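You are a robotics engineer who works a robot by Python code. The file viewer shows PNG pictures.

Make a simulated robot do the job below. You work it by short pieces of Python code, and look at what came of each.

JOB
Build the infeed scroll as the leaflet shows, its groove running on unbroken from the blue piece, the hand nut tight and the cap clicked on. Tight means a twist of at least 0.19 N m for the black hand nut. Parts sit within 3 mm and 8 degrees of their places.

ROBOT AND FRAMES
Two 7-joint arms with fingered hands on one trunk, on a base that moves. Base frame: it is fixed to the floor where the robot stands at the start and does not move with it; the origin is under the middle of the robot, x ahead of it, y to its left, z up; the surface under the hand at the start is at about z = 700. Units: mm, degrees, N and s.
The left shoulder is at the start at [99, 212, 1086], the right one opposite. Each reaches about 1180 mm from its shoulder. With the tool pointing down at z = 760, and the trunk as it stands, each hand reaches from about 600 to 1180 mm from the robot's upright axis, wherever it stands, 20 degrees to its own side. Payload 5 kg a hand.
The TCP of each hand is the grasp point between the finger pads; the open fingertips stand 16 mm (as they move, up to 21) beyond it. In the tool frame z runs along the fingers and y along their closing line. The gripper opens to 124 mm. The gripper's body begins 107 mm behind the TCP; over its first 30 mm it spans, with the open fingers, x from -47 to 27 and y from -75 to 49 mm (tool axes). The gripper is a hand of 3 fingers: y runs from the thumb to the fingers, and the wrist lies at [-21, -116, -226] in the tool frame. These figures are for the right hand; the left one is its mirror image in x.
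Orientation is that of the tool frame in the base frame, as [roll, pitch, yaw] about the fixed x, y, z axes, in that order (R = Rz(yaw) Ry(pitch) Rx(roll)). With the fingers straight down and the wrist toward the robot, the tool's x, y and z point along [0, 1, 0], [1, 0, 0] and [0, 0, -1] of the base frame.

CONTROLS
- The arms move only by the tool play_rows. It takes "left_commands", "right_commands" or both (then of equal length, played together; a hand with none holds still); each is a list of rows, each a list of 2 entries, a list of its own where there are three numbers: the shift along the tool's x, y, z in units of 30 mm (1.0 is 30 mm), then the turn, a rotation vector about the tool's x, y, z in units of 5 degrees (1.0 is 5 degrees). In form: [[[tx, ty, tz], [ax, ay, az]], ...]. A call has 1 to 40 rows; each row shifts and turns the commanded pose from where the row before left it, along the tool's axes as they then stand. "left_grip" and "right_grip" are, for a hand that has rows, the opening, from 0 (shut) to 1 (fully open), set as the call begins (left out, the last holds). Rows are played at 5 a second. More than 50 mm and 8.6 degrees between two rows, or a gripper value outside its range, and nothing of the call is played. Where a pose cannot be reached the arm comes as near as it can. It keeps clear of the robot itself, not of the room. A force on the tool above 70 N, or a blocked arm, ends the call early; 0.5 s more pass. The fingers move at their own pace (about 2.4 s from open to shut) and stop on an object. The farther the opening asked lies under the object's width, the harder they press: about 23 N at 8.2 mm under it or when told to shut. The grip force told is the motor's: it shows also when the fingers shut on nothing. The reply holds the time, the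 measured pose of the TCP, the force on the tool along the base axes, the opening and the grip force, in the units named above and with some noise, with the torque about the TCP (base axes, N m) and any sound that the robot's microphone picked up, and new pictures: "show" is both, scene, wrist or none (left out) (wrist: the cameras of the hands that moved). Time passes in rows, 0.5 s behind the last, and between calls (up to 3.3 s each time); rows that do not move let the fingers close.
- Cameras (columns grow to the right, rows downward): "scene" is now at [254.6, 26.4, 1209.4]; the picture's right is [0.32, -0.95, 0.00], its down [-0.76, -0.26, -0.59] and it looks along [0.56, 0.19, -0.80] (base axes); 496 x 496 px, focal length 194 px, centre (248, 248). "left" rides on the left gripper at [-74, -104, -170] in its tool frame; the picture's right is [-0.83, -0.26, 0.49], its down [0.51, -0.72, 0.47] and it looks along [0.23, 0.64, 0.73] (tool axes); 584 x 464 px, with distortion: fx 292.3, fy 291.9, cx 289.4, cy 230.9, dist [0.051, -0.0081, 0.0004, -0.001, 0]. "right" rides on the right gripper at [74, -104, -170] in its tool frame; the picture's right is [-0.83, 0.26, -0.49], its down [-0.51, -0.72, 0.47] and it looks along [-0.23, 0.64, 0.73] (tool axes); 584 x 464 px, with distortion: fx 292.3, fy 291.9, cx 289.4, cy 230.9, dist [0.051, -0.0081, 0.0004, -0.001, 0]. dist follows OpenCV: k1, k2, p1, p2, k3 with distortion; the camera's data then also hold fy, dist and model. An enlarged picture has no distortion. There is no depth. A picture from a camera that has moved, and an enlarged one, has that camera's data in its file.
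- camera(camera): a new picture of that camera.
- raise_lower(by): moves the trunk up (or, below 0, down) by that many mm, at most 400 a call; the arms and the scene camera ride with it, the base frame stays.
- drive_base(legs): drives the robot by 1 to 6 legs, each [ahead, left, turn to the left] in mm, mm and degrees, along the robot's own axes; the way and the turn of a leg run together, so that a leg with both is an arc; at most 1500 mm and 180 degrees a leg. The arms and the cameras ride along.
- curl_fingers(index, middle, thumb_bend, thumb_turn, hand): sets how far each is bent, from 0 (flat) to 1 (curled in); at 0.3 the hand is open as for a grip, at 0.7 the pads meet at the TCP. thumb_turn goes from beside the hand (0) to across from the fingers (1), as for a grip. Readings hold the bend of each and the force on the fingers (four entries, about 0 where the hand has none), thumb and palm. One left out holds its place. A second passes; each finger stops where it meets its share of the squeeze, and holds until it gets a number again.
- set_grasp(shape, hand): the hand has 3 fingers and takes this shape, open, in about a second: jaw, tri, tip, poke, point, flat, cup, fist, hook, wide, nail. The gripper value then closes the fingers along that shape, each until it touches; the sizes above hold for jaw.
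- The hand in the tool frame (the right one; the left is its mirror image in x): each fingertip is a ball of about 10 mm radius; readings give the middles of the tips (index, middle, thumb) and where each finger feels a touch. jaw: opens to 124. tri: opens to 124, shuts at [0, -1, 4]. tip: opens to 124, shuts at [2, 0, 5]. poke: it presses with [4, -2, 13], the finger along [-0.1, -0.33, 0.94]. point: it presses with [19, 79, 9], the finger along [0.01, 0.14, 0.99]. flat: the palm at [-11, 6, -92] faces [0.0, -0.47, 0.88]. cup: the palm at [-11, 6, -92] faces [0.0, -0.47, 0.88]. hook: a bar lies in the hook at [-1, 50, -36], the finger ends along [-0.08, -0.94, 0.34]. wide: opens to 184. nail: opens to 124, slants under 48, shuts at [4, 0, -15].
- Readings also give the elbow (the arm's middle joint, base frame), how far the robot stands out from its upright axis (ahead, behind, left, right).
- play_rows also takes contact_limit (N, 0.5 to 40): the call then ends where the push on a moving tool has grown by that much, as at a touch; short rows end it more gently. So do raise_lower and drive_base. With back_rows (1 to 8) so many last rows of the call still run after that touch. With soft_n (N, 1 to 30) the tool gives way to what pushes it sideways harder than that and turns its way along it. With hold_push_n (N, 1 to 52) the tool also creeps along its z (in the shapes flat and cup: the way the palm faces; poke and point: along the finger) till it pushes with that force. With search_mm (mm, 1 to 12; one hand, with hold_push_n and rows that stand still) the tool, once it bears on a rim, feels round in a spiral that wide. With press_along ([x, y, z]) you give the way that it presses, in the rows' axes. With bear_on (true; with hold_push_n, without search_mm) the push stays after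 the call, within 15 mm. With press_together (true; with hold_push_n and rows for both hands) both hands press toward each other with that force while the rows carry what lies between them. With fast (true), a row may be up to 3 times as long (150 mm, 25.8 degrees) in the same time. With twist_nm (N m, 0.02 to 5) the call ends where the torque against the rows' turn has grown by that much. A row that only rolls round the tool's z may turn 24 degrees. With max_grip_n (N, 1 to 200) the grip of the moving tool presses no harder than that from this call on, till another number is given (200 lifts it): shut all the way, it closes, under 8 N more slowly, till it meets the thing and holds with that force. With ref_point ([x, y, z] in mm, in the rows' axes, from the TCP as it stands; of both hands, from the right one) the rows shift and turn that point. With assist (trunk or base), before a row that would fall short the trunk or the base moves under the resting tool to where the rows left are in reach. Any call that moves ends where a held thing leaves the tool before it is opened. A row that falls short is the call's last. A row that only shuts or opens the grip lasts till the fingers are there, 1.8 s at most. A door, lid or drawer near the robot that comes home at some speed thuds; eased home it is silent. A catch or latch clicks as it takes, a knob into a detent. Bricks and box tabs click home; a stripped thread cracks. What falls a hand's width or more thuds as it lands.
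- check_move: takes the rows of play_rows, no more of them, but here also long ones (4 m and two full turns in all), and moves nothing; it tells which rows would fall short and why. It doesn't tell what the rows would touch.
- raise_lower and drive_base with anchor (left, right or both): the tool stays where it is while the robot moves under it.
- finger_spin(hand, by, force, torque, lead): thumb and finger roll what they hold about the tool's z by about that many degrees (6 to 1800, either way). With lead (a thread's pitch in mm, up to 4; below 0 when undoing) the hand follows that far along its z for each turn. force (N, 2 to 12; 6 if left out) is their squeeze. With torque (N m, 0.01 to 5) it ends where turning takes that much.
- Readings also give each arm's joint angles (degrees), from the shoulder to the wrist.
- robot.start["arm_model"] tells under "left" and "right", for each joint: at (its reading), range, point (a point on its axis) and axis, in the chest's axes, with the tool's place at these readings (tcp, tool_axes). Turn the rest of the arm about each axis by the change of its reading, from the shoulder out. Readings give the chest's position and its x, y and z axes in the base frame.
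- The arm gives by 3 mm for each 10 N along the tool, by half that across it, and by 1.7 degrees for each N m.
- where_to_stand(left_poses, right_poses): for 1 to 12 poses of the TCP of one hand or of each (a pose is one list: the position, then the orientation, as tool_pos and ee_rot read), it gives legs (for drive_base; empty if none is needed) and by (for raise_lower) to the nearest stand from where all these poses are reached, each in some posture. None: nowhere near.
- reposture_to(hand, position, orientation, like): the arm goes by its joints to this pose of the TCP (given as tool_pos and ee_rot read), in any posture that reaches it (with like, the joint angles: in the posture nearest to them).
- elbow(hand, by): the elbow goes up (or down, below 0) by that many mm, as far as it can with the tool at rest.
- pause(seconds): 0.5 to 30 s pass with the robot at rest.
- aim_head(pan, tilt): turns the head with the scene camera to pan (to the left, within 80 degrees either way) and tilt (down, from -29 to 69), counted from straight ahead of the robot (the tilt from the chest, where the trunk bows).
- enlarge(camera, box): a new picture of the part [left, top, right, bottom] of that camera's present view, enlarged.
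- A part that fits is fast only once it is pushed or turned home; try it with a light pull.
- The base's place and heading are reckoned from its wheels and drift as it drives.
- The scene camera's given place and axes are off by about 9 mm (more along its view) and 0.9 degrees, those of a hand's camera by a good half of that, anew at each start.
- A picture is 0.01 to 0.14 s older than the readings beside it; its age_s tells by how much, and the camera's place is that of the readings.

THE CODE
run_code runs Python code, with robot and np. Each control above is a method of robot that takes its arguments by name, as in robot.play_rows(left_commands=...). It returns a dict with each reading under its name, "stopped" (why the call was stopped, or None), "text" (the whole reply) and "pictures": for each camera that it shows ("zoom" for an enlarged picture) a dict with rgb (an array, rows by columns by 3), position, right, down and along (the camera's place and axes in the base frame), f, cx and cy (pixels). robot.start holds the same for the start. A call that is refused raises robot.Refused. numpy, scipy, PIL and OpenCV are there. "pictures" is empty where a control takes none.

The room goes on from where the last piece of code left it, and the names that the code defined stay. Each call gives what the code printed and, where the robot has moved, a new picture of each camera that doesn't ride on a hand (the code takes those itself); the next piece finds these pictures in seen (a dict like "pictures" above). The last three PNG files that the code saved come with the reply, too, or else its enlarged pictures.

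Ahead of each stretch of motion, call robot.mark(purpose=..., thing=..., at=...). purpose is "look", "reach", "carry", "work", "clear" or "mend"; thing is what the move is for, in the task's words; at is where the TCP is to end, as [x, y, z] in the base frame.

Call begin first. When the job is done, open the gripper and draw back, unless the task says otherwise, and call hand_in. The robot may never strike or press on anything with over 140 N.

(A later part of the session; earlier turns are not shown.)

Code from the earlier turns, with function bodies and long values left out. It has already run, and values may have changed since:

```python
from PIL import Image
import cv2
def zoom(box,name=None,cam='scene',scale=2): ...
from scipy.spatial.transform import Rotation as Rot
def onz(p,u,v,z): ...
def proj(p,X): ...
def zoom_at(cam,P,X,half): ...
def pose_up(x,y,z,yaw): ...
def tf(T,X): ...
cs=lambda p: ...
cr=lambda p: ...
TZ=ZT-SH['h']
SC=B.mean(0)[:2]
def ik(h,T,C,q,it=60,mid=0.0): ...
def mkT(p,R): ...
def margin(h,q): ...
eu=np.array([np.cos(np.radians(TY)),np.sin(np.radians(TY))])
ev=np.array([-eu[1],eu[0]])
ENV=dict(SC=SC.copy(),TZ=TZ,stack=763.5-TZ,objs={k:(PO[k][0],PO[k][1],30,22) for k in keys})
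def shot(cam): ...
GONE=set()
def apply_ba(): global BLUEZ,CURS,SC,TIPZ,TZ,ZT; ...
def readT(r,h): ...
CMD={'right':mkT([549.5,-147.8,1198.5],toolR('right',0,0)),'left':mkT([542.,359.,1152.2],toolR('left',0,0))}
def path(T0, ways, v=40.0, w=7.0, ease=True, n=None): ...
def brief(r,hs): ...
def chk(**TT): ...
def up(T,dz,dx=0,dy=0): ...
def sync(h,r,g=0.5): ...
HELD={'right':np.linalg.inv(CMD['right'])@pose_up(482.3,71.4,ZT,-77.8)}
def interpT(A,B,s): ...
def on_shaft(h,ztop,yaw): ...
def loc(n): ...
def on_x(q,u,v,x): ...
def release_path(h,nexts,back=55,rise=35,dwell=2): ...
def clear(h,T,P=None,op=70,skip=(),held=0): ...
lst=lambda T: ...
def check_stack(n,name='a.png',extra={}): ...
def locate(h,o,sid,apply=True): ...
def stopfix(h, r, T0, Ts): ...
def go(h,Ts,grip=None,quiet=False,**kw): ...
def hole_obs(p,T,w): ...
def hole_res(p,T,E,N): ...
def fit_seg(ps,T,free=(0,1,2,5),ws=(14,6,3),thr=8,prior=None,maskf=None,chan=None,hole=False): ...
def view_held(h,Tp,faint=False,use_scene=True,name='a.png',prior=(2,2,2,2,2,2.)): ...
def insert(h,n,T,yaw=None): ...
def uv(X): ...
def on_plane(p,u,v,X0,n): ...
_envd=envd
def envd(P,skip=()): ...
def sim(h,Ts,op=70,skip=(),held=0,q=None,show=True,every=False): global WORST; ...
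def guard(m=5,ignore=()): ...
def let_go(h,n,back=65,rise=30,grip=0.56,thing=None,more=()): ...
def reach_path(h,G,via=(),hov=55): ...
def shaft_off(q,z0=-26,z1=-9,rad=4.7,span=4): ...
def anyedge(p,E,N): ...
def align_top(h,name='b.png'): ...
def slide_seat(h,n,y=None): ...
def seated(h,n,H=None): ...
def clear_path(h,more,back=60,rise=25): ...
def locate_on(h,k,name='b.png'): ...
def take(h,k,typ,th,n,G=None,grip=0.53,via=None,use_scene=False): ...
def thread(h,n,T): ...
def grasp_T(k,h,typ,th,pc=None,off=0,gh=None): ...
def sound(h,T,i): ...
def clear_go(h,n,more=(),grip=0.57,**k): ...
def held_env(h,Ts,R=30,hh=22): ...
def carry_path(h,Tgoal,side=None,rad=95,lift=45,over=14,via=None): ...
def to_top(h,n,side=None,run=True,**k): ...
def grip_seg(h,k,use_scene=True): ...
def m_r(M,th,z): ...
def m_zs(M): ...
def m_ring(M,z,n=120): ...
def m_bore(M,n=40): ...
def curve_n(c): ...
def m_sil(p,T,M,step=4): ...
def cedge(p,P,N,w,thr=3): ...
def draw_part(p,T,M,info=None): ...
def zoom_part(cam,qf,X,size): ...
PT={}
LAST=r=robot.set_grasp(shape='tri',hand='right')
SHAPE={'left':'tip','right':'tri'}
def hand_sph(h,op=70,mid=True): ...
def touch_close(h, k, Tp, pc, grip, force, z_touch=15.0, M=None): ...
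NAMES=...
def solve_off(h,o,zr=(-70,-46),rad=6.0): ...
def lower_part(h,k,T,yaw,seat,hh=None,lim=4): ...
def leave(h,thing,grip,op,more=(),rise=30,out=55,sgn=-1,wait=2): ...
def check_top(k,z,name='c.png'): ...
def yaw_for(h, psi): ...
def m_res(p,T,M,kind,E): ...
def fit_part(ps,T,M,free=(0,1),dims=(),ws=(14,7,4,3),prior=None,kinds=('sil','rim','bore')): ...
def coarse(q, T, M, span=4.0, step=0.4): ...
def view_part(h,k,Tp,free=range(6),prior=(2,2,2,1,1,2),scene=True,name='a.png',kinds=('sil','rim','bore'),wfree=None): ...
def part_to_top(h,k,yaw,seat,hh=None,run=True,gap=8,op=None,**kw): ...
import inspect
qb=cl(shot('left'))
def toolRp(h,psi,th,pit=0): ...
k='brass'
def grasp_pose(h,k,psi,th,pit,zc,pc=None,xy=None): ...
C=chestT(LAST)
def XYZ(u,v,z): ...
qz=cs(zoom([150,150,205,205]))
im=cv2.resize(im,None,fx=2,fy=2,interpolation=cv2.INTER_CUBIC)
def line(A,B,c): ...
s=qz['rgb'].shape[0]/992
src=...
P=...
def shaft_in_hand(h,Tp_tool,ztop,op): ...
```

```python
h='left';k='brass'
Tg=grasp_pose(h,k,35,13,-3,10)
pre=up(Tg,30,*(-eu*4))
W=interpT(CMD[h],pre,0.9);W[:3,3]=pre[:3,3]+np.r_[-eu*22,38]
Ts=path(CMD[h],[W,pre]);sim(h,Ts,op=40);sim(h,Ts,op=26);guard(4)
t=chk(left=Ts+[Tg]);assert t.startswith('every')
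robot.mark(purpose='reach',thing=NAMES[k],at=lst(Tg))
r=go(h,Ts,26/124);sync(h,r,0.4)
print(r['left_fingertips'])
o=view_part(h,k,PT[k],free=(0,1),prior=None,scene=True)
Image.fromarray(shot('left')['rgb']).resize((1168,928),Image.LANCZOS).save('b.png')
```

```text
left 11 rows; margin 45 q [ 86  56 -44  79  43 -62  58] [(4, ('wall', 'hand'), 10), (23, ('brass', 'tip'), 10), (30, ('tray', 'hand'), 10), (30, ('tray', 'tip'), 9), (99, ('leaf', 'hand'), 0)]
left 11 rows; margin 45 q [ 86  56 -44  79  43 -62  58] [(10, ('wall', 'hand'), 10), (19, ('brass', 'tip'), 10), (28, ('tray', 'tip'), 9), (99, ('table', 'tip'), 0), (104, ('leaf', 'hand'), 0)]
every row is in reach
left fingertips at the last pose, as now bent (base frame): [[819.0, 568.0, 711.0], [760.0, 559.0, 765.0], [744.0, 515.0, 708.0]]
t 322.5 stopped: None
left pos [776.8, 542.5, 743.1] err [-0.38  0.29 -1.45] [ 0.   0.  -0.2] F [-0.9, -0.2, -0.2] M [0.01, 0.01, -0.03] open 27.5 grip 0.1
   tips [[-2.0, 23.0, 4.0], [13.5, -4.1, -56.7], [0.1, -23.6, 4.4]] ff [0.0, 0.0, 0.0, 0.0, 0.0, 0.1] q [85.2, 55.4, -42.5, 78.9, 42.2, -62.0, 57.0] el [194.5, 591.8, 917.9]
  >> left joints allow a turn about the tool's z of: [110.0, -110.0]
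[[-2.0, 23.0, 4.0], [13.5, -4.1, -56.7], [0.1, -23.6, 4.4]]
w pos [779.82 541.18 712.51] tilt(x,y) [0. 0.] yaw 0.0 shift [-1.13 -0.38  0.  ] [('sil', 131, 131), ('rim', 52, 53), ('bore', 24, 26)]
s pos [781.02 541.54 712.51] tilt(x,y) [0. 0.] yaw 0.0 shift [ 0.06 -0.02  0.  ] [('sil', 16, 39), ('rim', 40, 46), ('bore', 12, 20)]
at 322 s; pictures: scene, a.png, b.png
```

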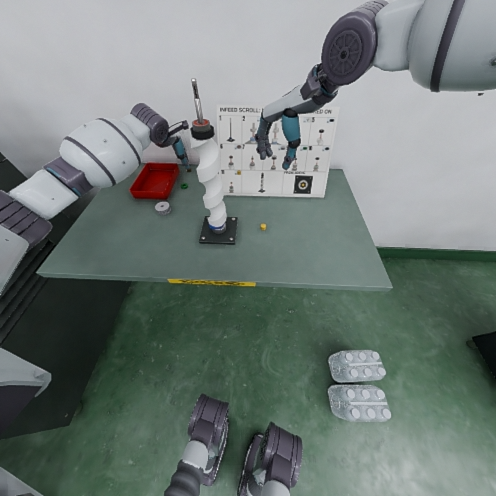

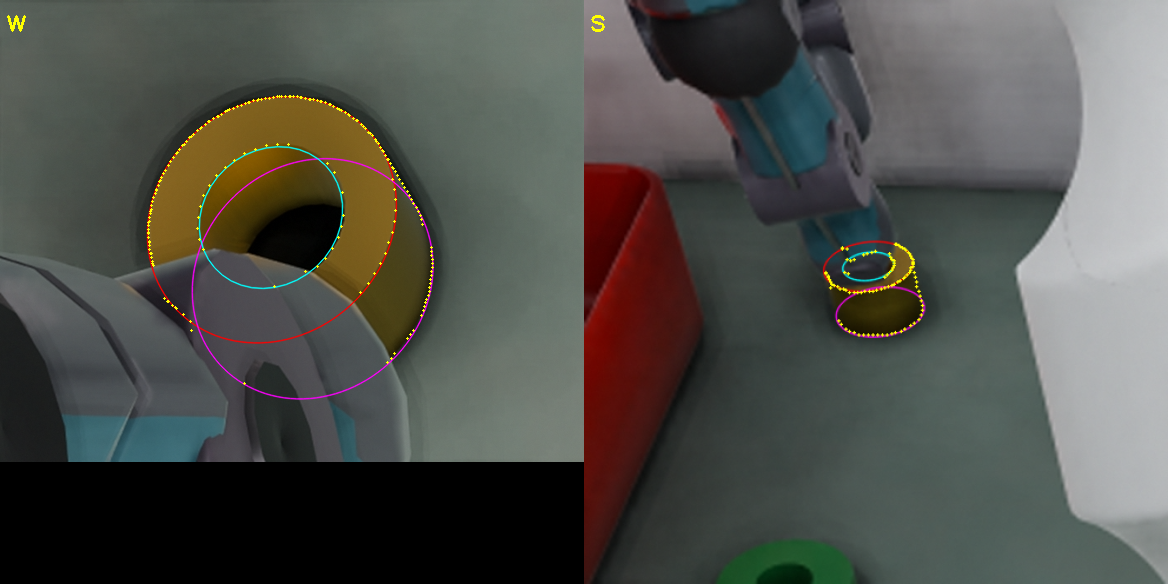

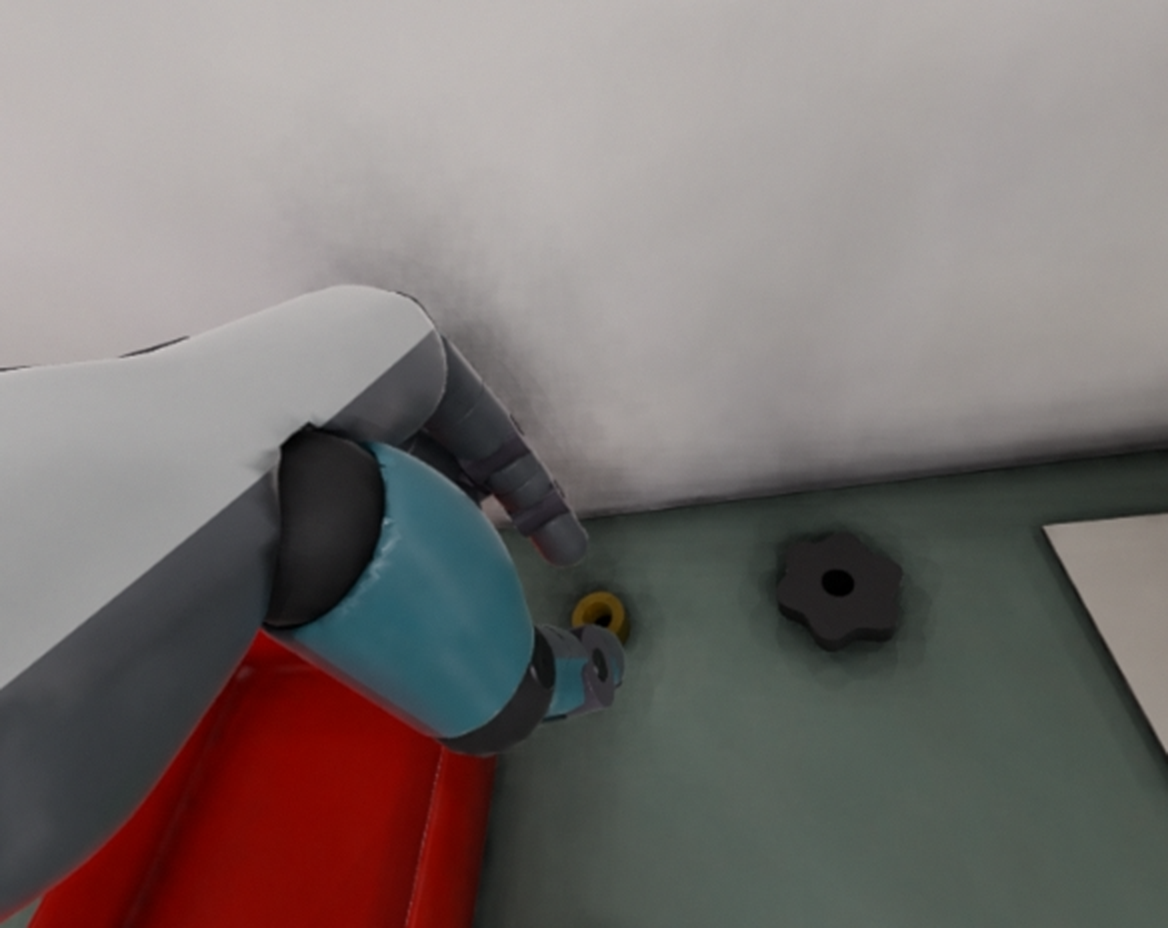

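```python
rr=[robot.camera(camera='left') for i in range(6)]
print([k_ for k_ in rr[0].keys()])
if 'left_fingertips' in rr[0]:
    print(np.mean([x['left_fingertips'] for x in rr],0),np.std([x['left_fingertips'] for x in rr],0))
o2=view_part(h,k,PT[k],free=(0,1,2),prior=None,scene=False)
for pit in (-1.5,-1,0):
    T=grasp_pose('left',k,35,13,pit,9.5,pc=np.array([-1,-.3,4.3]),xy=o['w'][0][:2,3])
    q,e,P=ik('left',T,C,np.array(LAST['left_joint angles']),60,0.025)
    print(pit,clear('left',T,P,27,('brass',)+tuple(GONE)),tf(T,np.array([[-2,20,4.2],[0.1,-20.6,4.4]]))[:,2]-TZ)
```

```text
['stopped', 'text', 'taken', 'pictures']
w pos [780.53 541.95 710.79] tilt(x,y) [0. 0.] yaw 0.0 shift [-0.43  0.4  -1.72] [('sil', 138, 138), ('rim', 52, 52), ('bore', 20, 22)]
-1.5 [(3, 'tray', 'hand'), (7, 'wall', 'hand'), (32, 'table', 'hand')] [10.34  8.64]
-1 [(3, 'tray', 'hand'), (6, 'wall', 'hand'), (31, 'table', 'hand')] [10.17  8.81]
0 [(3, 'tray', 'hand'), (5, 'wall', 'hand'), (31, 'table', 'hand')] [9.82 9.16]
at 322 s; pictures: a.png
```

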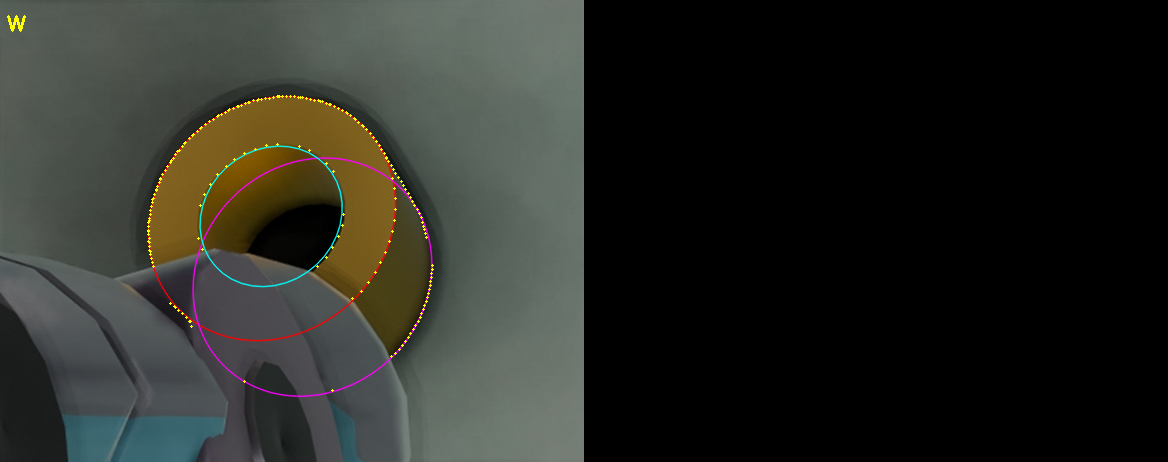

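```python
xy=np.array([780.1,541.5]);pcb=np.array([-1,-.5,4.3])
G=lambda zc:grasp_pose(h,k,35,13,-0.7,zc,pc=pcb,xy=xy)
r=go(h,[G(24),G(13),G(6)],contact_limit=2.5)
print('pinch centre height at touch',tf(CMD[h],pcb)[2]-TZ, 'reading',tf(readT(r,h),pcb)[2]-TZ)
Image.fromarray(zoom([240,250,360,345],cam='left')['rgb']).resize((876,696),Image.LANCZOS).save('a.png')
z=zoom([165,155,200,190],'b.png',scale=1.6)
```

```text
t 324.4 stopped: stopped in row 3 (left hand): the force on the tool changed by as much as was asked; the commanded pose now lies on the row's line, as far along as the tool got
left pos [780.2, 543.1, 718.5] err [ 0.85 -0.25  8.02] [-0.3  -0.09  0.28] F [-0.1, 0.1, 1.5] M [-0.01, 0.05, 0.01] open 27.7 grip 0.1
   tips [[-2.0, 23.0, 4.0], [13.5, -4.1, -56.7], [0.1, -23.6, 4.4]] ff [0.0, 0.0, 0.0, 0.1, 0.4, 0.1] q [84.7, 53.7, -42.3, 75.6, 43.6, -61.1, 55.1] el [200.6, 580.6, 905.5]
  >> left joints allow a turn about the tool's z of: [100.0, -100.0]
  >> stopped in row 3 (left hand): the force on the tool changed by as much as was asked; the commanded pose now lies on the row's line, as far along as the tool got
pinch centre height at touch 14.019992204127675 reading 14.030986255460107
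at 324 s; pictures: scene, a.png, b.png
```

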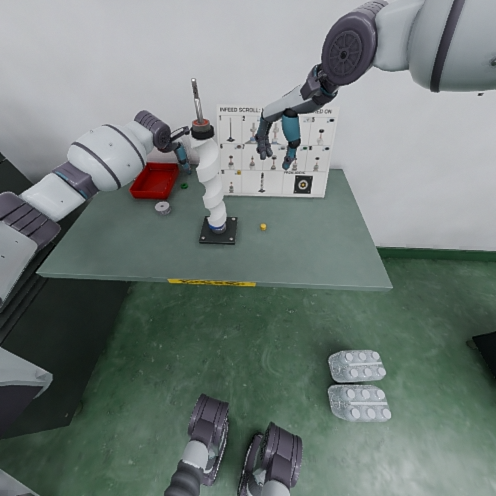

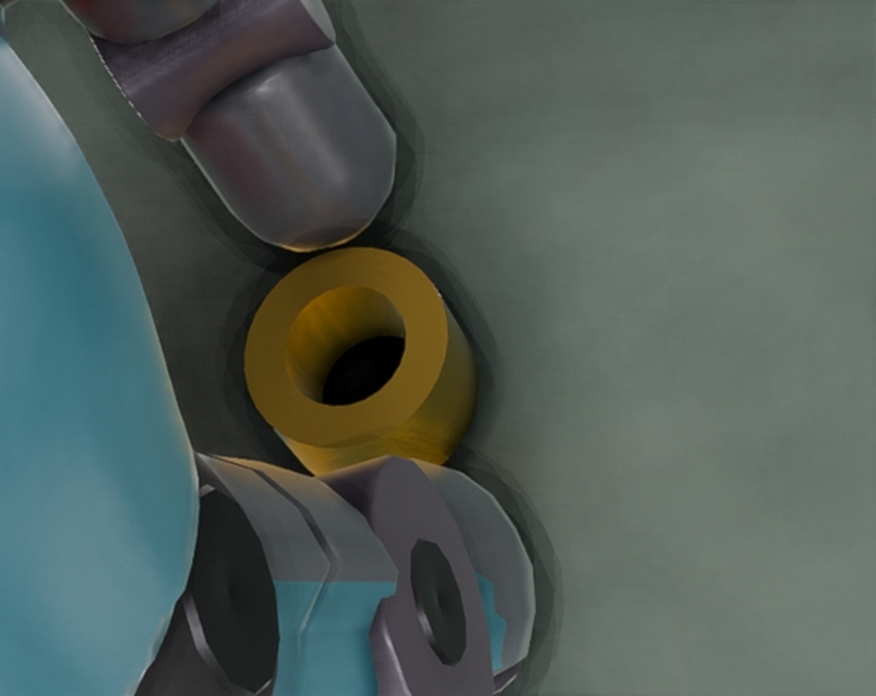

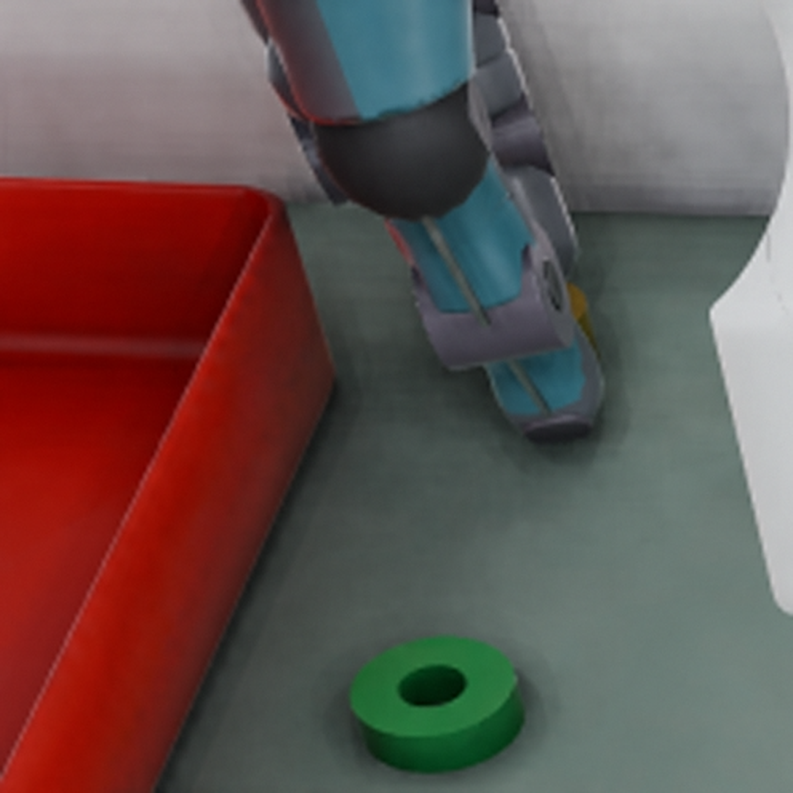

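```python
def about(T,p,rv):
    D=np.eye(4);D[:3,:3]=Rot.from_rotvec(np.radians(rv)).as_matrix();p=np.array(p,float);D[:3,3]=p-D[:3,:3]@p;return T@D
T1=about(CMD[h],[0,-23.6,4.4],[3.2,0,0]);T1=up(T1,-0.6)
c=tf(T1,pcb);T1[:2,3]+=xy-c[:2]
q,e,P=ik('left',T1,C,np.array(LAST['left_joint angles']),60,0.025)
print(clear('left',T1,P,27,('brass',)+tuple(GONE)),tf(T1,np.array([[-2,23,4.0],[0.1,-23.6,4.4]]))[:,2]-TZ)
r=go(h,[interpT(CMD[h],T1,.55),T1],contact_limit=3)
r=go(h,[CMD[h].copy()]*4,0,max_grip_n=9)
if r['left_grip_force']<6.5: r=robot.pause(seconds=0.6);print(r['left_grip_force'],r['left_opening'])
print(r['text'])
o=view_part(h,k,mkT(np.r_[xy,PT[k][2,3]],np.eye(3)),prior=(2,2,.7,3,3,2),scene=False)
Image.fromarray(zoom([240,250,360,345],cam='left')['rgb']).resize((876,696),Image.LANCZOS).save('b.png')
```

```text
[(3, 'wall', 'hand'), (5, 'tray', 'hand'), (32, 'table', 'hand')] [11.68 12.8 ]
t 325.4 stopped: None
left pos [778.7, 542.3, 716.4] err [-0.85 -1.18 -0.21] [ 0.2  -0.46 -0.09] F [0.6, -0.5, 2.7] M [0.03, -0.06, 0.03] open 27.7 grip 0.0
   tips [[-2.2, 21.8, 4.9], [13.5, -4.1, -56.7], [0.1, -23.6, 4.4]] ff [2.5, 0.0, 0.1, 0.0, 0.0, 0.0] q [86.0, 53.0, -42.3, 73.3, 46.7, -62.6, 51.6] el [211.8, 577.4, 908.7]
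  >> left joints allow a turn about the tool's z of: [90.0, -100.0]
t 327.3 stopped: None
left pos [778.2, 542.7, 716.4] err [-1.35 -0.78 -0.21] [ 0.   0.  -0.1] F [-0.2, 0.5, 2.5] M [0.02, -0.01, 0.02] open 17.5 grip 8.9
   tips [[-3.0, 17.1, 5.1], [11.6, -4.0, -68.4], [0.6, -18.3, 2.7]] ff [9.0, 0.0, 0.1, 0.1, 7.2, 0.0] q [86.2, 52.9, -42.3, 73.0, 47.0, -63.0, 51.3] el [212.4, 578.3, 906.9]
  >> left joints allow a turn about the tool's z of: [90.0, -100.0]
time_s: 327.3
left_tool_pos: [778.2, 542.7, 716.4]
left_ee_rot: [-177.5, 13.0, 124.9]
left_force: [-0.2, 0.5, 2.5]
left_mean force: [0.44, 0.36, 2.96]
left_torque: [0.02, -0.01, 0.02]
left_opening: 17.5
left_grip_force: 8.9
left_shape: tip
left_bend: [0.65, 1.0, 0.64, 1.0]
left_finger forces: [9.0, 0.0, 0.1, 0.1, 7.2, 0.0]
left_fingertips: [[-3.0, 17.1, 5.1], [11.6, -4.0, -68.4], [0.6, -18.3, 2.7]]
left_touch: [[0.2, 11.3, 7.5], -, [-2.0, -11.2, 5.2]]
left_joint angles: [86.2, 52.9, -42.3, 73.0, 47.0, -63.0, 51.3]
left_elbow: [212.4, 578.3, 906.9]
right_tool_pos: [610.7, 120.2, 929.9]
right_ee_rot: [179.8, 0.2, 149.9]
right_force: [0.1, 0.2, -0.1]
right_mean force: [0.06, 0.1, -0.01]
right_torque: [0.01, 0.0, 0.04]
right_opening: 51.0
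right_grip_force: 0.1
right_shape: tri
right_bend: [0.53, 0.53, 0.55, 1.0]
right_finger forces: [0.1, 0.1, 0.0, 0.0, 0.1, 0.0]
right_fingertips: [[11.9, 35.6, 4.8], [-13.3, 35.5, 5.4], [-0.6, -36.9, 3.4]]
right_joint angles: [151.4, 23.5, -114.5, 98.8, 104.2, -37.1, 11.6]
right_elbow: [370.5, -371.1, 1266.0]
left joints allow a turn about the tool's z of: [90.0, -100.0]
trunk travel left (down, up): [-275.0, 289.0]
robot x, y, heading: [-143.6, -1.2, 0.2]
stands out: [969.0, 297.0, 671.0, 460.0]
chest position: [-58.2, -0.7, 1097.2]
chest axes: [[0.8074, 0.0002, -0.59], [-0.0001, 1.0, 0.0001], [0.59, 0.0, 0.8074]]
head pan, tilt: [19.0, 53.5]
w pos [778.76 541.2  710.83] tilt(x,y) [-0.58 -1.46] yaw -0.0 shift [-1.34 -0.3  -1.68] [('sil', 101, 102), ('rim', 39, 39), ('bore', 23, 26)]
at 327 s; pictures: scene, a.png, b.png
```

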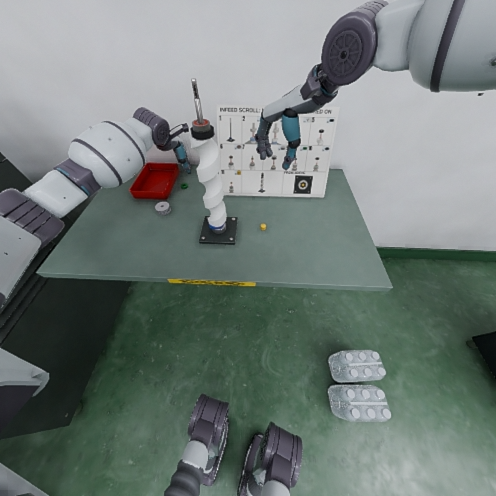

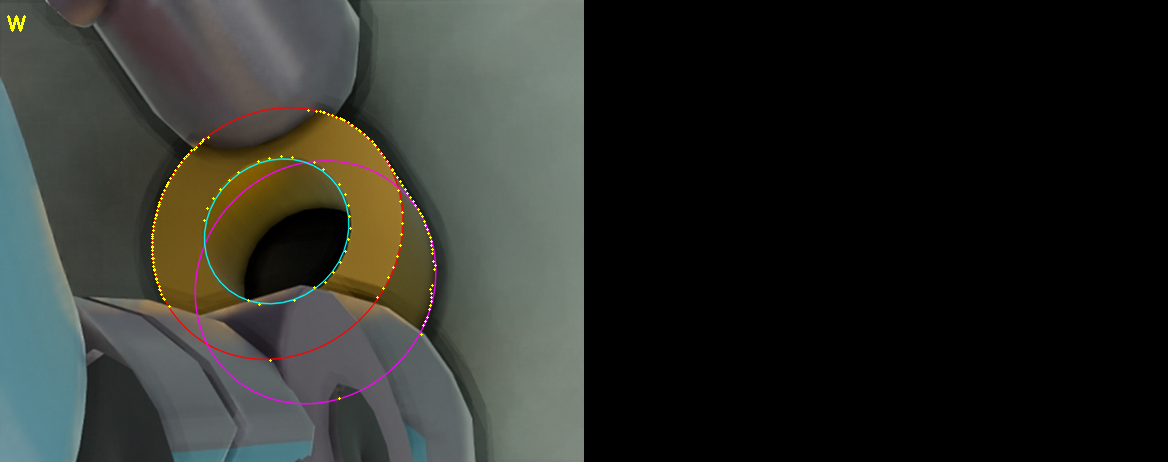

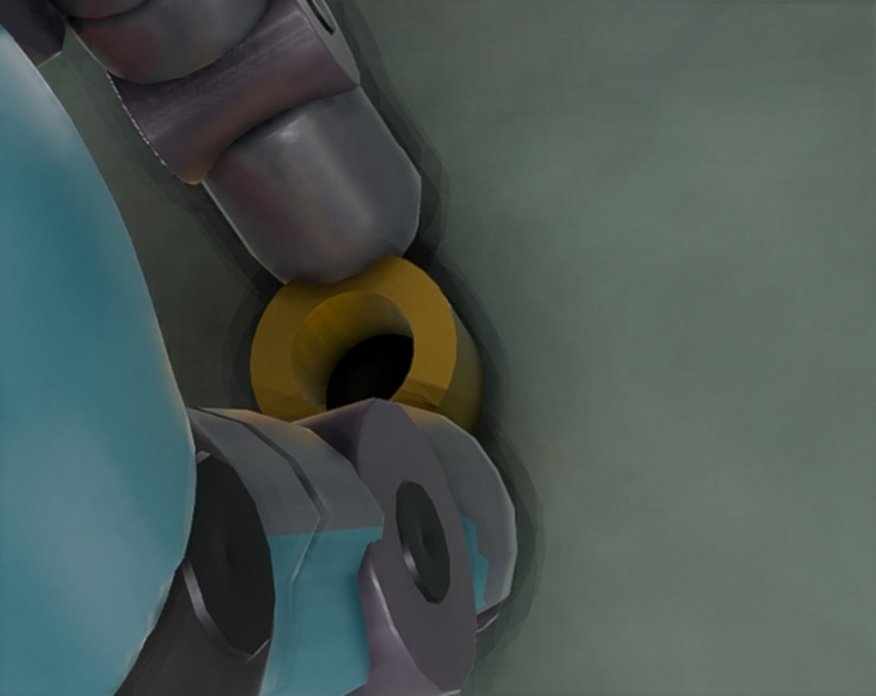

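```python
Tp=o['w'][0].copy();HELD[h]=np.linalg.inv(CMD[h])@Tp;GONE.add(k)
print(np.round(HELD[h],3))
robot.mark(purpose='carry',thing=NAMES[k],at=lst(on_shaft(h,1053,yaw_for(h,-60))))
T0=CMD[h].copy();r=go(h,[up(T0,4),up(T0,12,*(-eu*1.5)),up(T0,22,*(-eu*5-ev*1))]);sync(h,r,0.4)
print(r['left_touch'])
o=view_part(h,k,CMD[h]@HELD[h],prior=(2,2,2,5,5,2),scene=False)
print(np.round(np.linalg.inv(CMD[h])@o['w'][0],3))
Image.fromarray(zoom([240,250,360,345],cam='left')['rgb']).resize((876,696),Image.LANCZOS).save('b.png')
```

```text
[[-0.56  0.79 -0.24 -0.08]
 [ 0.82  0.56 -0.07 -1.7 ]
 [ 0.08 -0.23 -0.97  6.03]
 [ 0.    0.    0.    1.  ]]
t 328.6 stopped: stopped in row 3 (left hand): the held thing left the tool; the commanded pose is now the measured one
left pos [775.1, 540.5, 733.8] err [ 0.05 -0.59 -4.81] [ 0.   0.  -0.1] F [-1.2, 0.1, -0.4] M [-0.01, -0.02, 0.03] open 5.9 grip 0.1
   tips [[-2.9, 12.0, 4.6], [12.0, -3.2, -57.2], [-1.3, -12.3, 3.6]] ff [0.1, 0.0, 0.0, 0.0, 0.0, 0.0] q [86.6, 53.6, -41.7, 74.7, 47.4, -64.8, 51.6] el [209.0, 583.0, 910.3]
  >> left joints allow a turn about the tool's z of: [90.0, -100.0]
  >> stopped in row 3 (left hand): the held thing left the tool; the commanded pose is now the measured one
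Traceback (most recent call last):
  File "code100", line 5, in <module>
    print(r['left_touch'])
          ~^^^^^^^^^^^^^^
KeyError: 'left_touch'
at 329 s; pictures: scene
```

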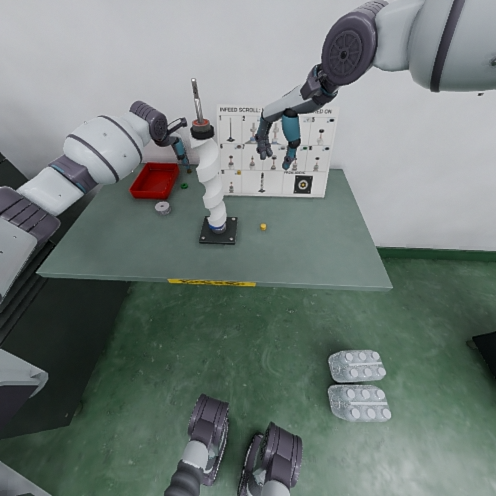

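```python
GONE.discard(k)
print(r['text'][:900])
Image.fromarray(shot('left')['rgb']).resize((1168,928),Image.LANCZOS).save('a.png')
Image.fromarray(zoom([240,250,360,345],cam='left')['rgb']).resize((876,696),Image.LANCZOS).save('b.png')
z=zoom([165,155,205,195],'c.png',scale=1.6)
```

```text
time_s: 328.6
left_tool_pos: [775.1, 540.5, 733.8]
left_ee_rot: [-177.5, 13.0, 124.9]
left_force: [-1.2, 0.1, -0.4]
left_torque: [-0.01, -0.02, 0.03]
left_opening: 5.9
left_grip_force: 0.1
left_shape: tip
left_bend: [0.67, 0.93, 0.68, 1.0]
left_finger forces: [0.1, 0.0, 0.0, 0.0, 0.0, 0.0]
left_fingertips: [[-2.9, 12.0, 4.6], [12.0, -3.2, -57.2], [-1.3, -12.3, 3.6]]
left_joint angles: [86.6, 53.6, -41.7, 74.7, 47.4, -64.8, 51.6]
left_elbow: [209.0, 583.0, 910.3]
right_tool_pos: [611.2, 120.4, 929.5]
right_ee_rot: [179.8, 0.2, 149.9]
right_force: [0.4, 0.2, 0.5]
right_torque: [0.04, 0.06, -0.02]
right_opening: 51.0
right_grip_force: 0.2
right_shape: tri
right_bend: [0.53, 0.53, 0.55, 1.0]
right_finger forces: [0.0, 0.0, 0.1, 0.0, 0.0, 0.0]
right_fingertips: [[11.9, 35.6, 4.8], [-13.3, 35.5, 5.4], [-0.6, -36.9, 3.4]]
right_joint angles: [151.4, 23.5, -114.5, 98.8, 104.3, -37.1, 11.6]
right
at 329 s; pictures: a.png, b.png, c.png
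```

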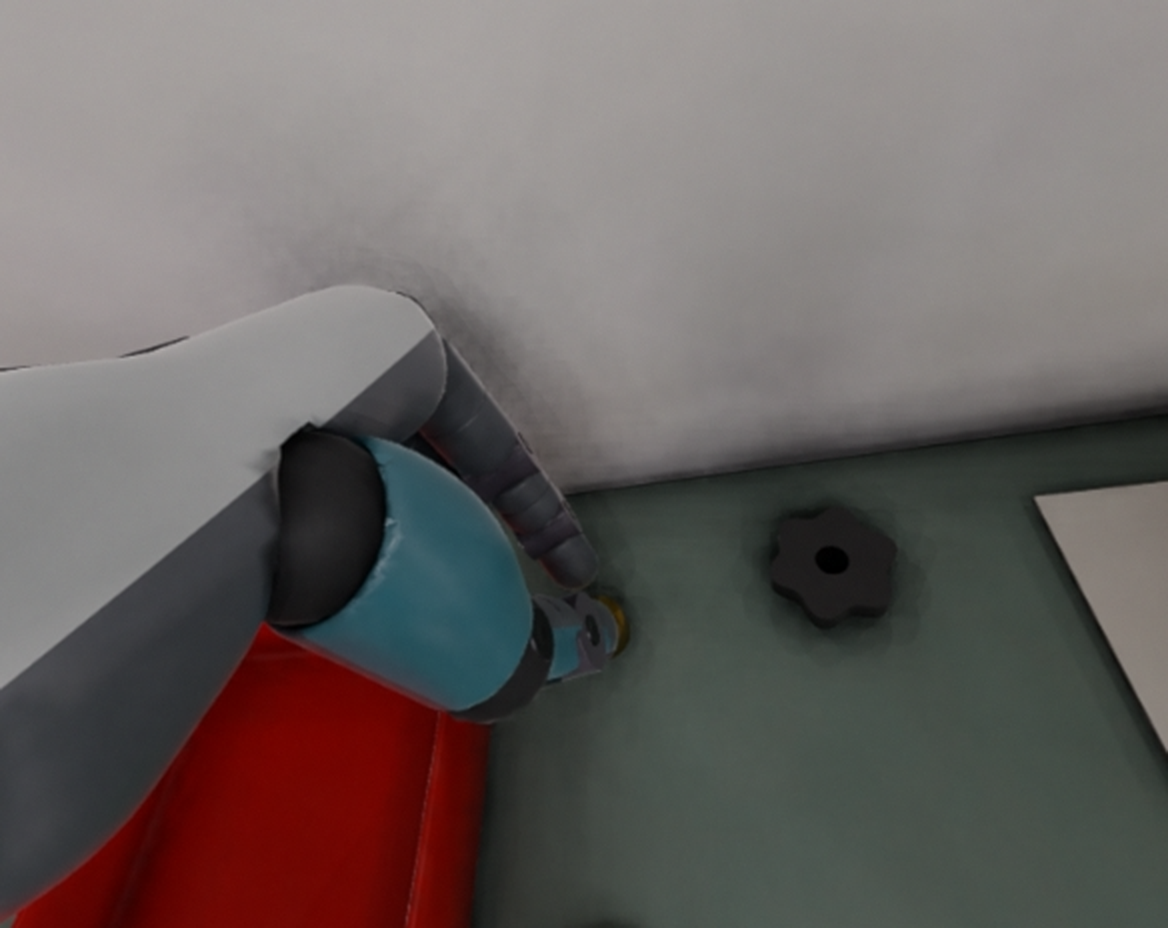

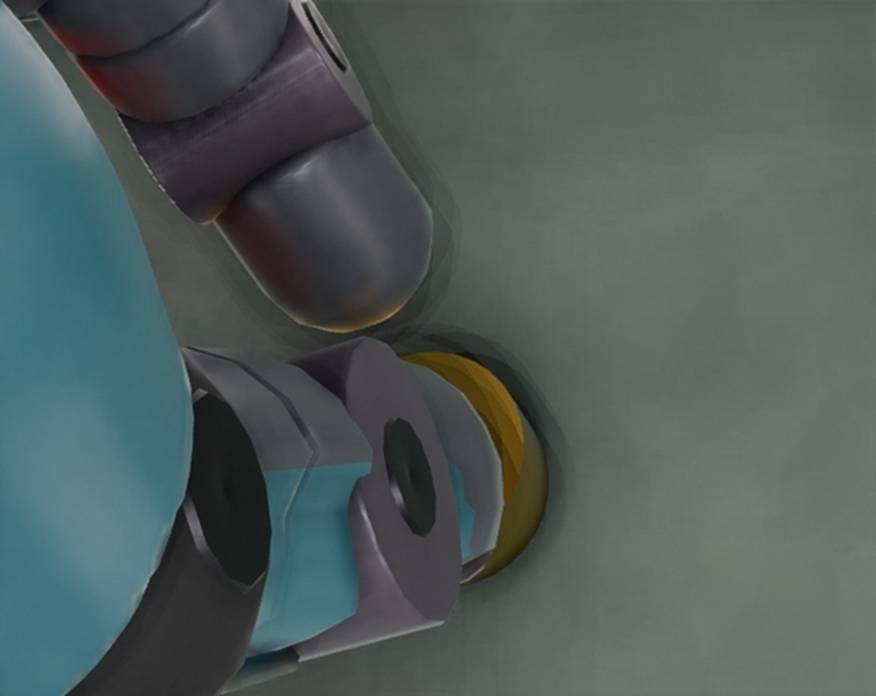

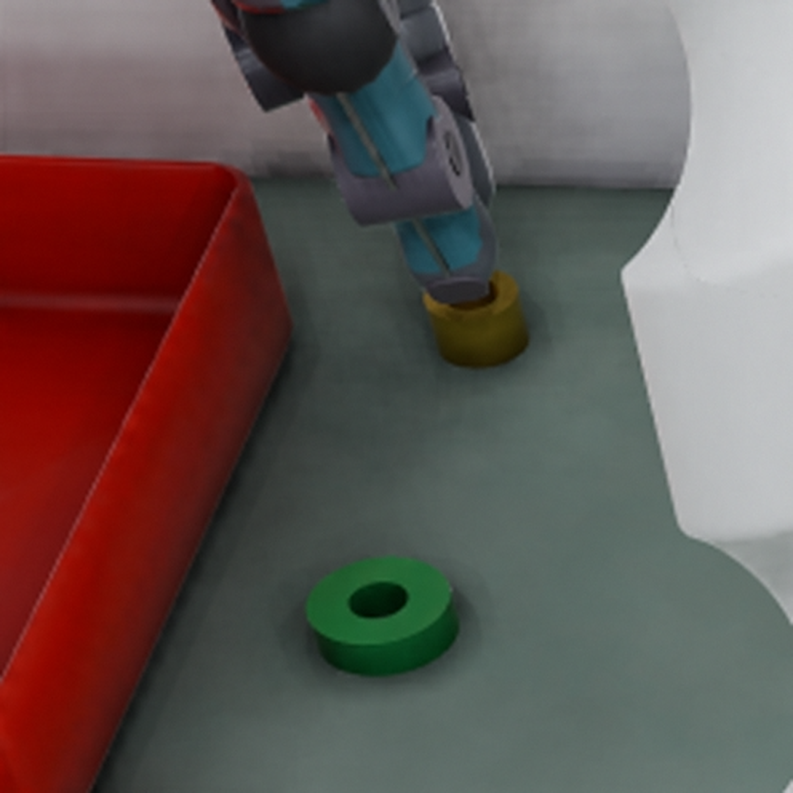

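```python
o=view_part(h,k,PT[k],free=(0,1),prior=None,scene=True)
print(uv(o['s'][0][:3,3]),uv(o['w'][0][:3,3]))
print(CMD[h][:3,3])
```

```text
w pos [776.82 539.65 712.51] tilt(x,y) [0. 0.] yaw 0.0 shift [-4.13 -1.91  0.  ] [('sil', 44, 48), ('rim', 7, 8), ('bore', 10, 12)]
s pos [777.85 539.95 712.51] tilt(x,y) [0. 0.] yaw 0.0 shift [-3.11 -1.61  0.  ] [('sil', 14, 31), ('rim', 12, 30), ('bore', 8, 18)]
[349.81 182.76  12.  ] [348.74 182.76  12.  ]
[775.84 541.34 734.19]
at 329 s; pictures: a.png
```

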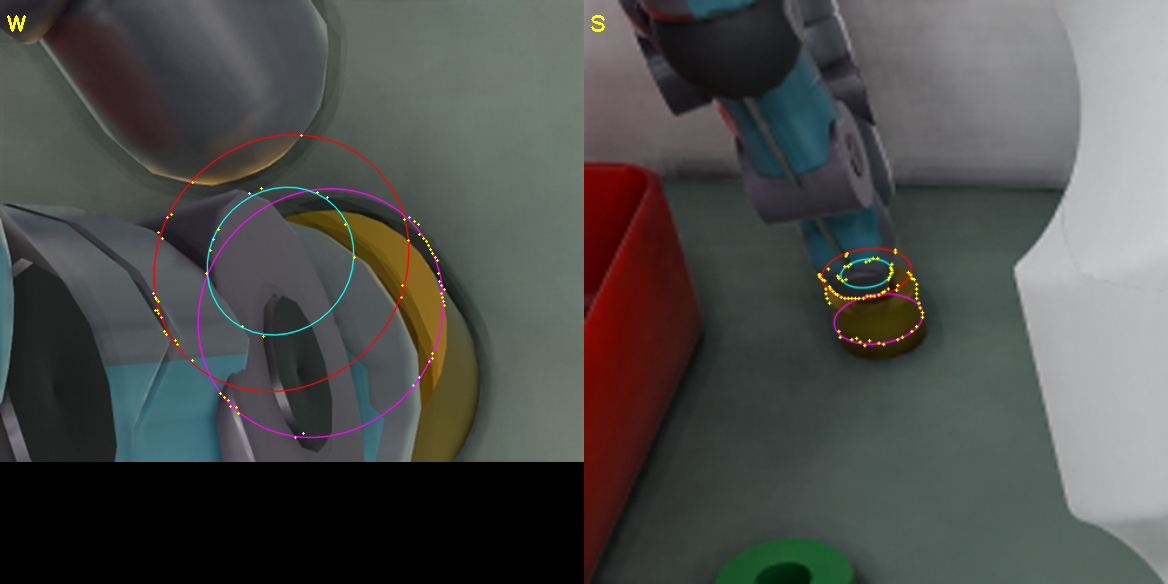

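```python
Tq=pose_up(*XYZ(343.5,180.5,0)[:2],TZ+12,0)
o=view_part(h,k,Tq,free=(0,1),prior=None,scene=True)
print(uv(o['s'][0][:3,3]),uv(o['w'][0][:3,3]))
```

```text
w pos [771.31 535.   712.51] tilt(x,y) [0. 0.] yaw 0.0 shift [-1.15 -0.97  0.  ] [('sil', 117, 118), ('rim', 35, 35), ('bore', 3, 4)]
s pos [772.32 535.67 712.51] tilt(x,y) [0. 0.] yaw 0.0 shift [-0.14 -0.31  0.  ] [('sil', 19, 48), ('rim', 39, 53), ('bore', 19, 30)]
[343.28 180.25  12.  ] [342.12 179.9   12.  ]
at 329 s; pictures: a.png
```

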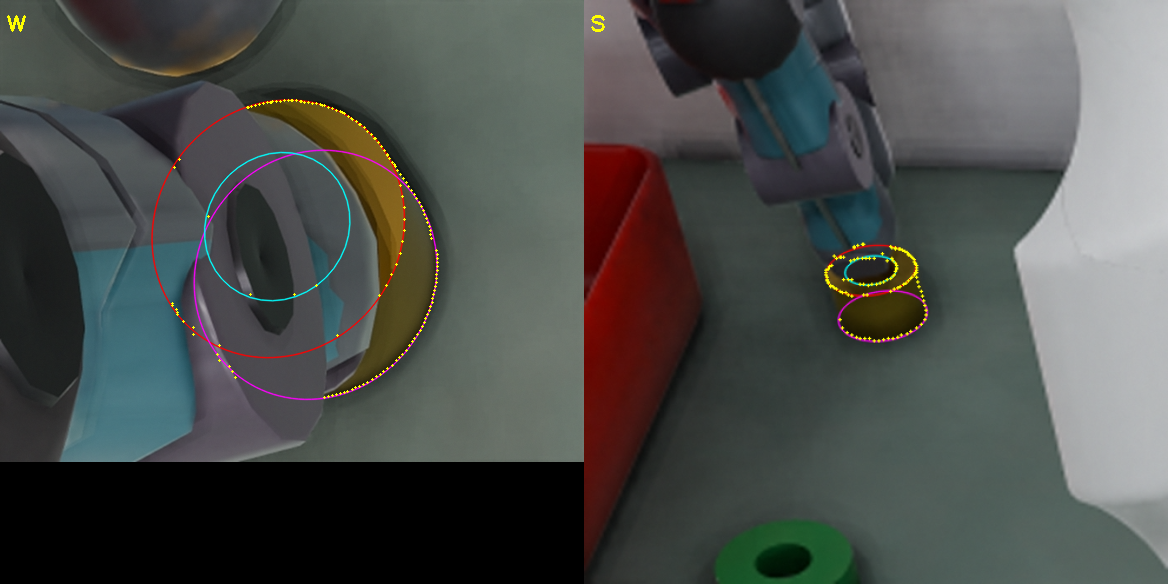

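```python
PT[k]=pose_up(771.9,535.4,TZ+12,0);ENV['objs']['brass']=(771.9,535.4,10.5,12)
Tb=mkT(XYZ(308,170,48),toolRp(h,45,6,0))
Ts=path(CMD[h],[up(CMD[h],9,*(-eu*10)),Tb],v=25);sim(h,Ts,op=6);guard(4);sim(h,[Tb],op=124);guard(4)
Tn=mkT(XYZ(326,175,44),toolRp(h,45,6,0))
robot.mark(purpose='mend',thing=NAMES[k],at=lst(Tn))
r=go(h,Ts);sync(h,r,0.4)
r=robot.set_grasp(shape='nail',hand=h);LAST=r;SHAPE[h]='nail';brief(r,[h])
Ts=[interpT(CMD[h],Tn,s) for s in (0,0.03,0.1,0.22,0.4,0.6,0.8,0.93,1,1)]
r=go(h,Ts,31/124);sync(h,r,0.4);print(r['left_bend'])
Image.fromarray(zoom([190,190,370,370],cam='left')['rgb']).resize((900,900),Image.LANCZOS).save('a.png')
z=zoom([150,135,210,195],'b.png',scale=1.8)
pr=cr(shot('right'));zz=zoom_at('right',pr,CMD[h][:3,3]+[0,0,20],45);Image.fromarray(zz['rgb']).resize((1168,928),Image.LANCZOS).save('c.png')
```

```text
left 5 rows; margin 37 q [ 87  55 -46  85  36 -78  68] [(13, ('brass', 'tip'), 0), (20, ('tray', 'tip'), 0), (20, ('wall', 'hand'), 0), (47, ('green', 'tip'), 4)]
left 1 rows; margin 37 q [ 87  55 -45  85  36 -78  68] [(18, ('wall', 'hand'), 0), (20, ('tray', 'tip'), 0), (31, ('brass', 'tip'), 0)]
t 330.1 stopped: None
left pos [742.0, 516.2, 747.3] err [ 0.53  0.49 -1.21] [ 0.07 -0.35  0.03] F [0.6, 0.5, 0.1] M [0.0, -0.02, 0.01] open 0.0 grip 9.3
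   tips [[-3.7, 7.0, 4.4], [12.2, -5.2, -69.0], [-0.5, -8.6, 3.6]] ff [0.1, 0.0, 0.0, 0.0, 0.0, 0.1] q [86.2, 54.2, -43.9, 85.4, 35.1, -78.3, 67.9] el [204.3, 584.1, 916.2]
  >> left joints allow a turn about the tool's z of: [140.0, -120.0]
t 331.0 stopped: None
left pos [742.0, 516.3, 747.3] err [ 0.32  0.39 -0.73] [ 0.04 -0.21  0.02] F [0.4, 0.2, 0.2] M [0.01, 0.0, -0.02] open 112.7 grip 0.1
   tips [[-1.1, 60.1, 6.0], [11.8, -4.5, -59.2], [0.1, -67.5, 2.8]] ff [0.0, 0.0, 0.0, 0.0, 0.1, 0.0] q [86.2, 54.2, -43.9, 85.4, 35.2, -78.3, 67.9] el [205.3, 584.4, 913.3]
t 335.2 stopped: None
left pos [757.6, 526.7, 744.2] err [ 0.33  1.02 -0.31] [-0.28  0.28 -0.04] F [0.4, 0.4, -0.9] M [-0.03, 0.0, -0.04] open 32.0 grip 0.1
   tips [[-3.9, 25.1, -14.4], [12.0, -3.9, -56.6], [-2.8, -27.5, -15.5]] ff [0.1, 0.0, 0.0, 0.0, 0.0, 0.0] q [87.5, 52.6, -43.9, 81.2, 35.4, -77.3, 65.4] el [216.8, 575.3, 910.4]
  >> left joints allow a turn about the tool's z of: [130.0, -110.0]
[0.71, 0.93, 0.5, 1.0]
at 335 s; pictures: scene, a.png, b.png, c.png
```

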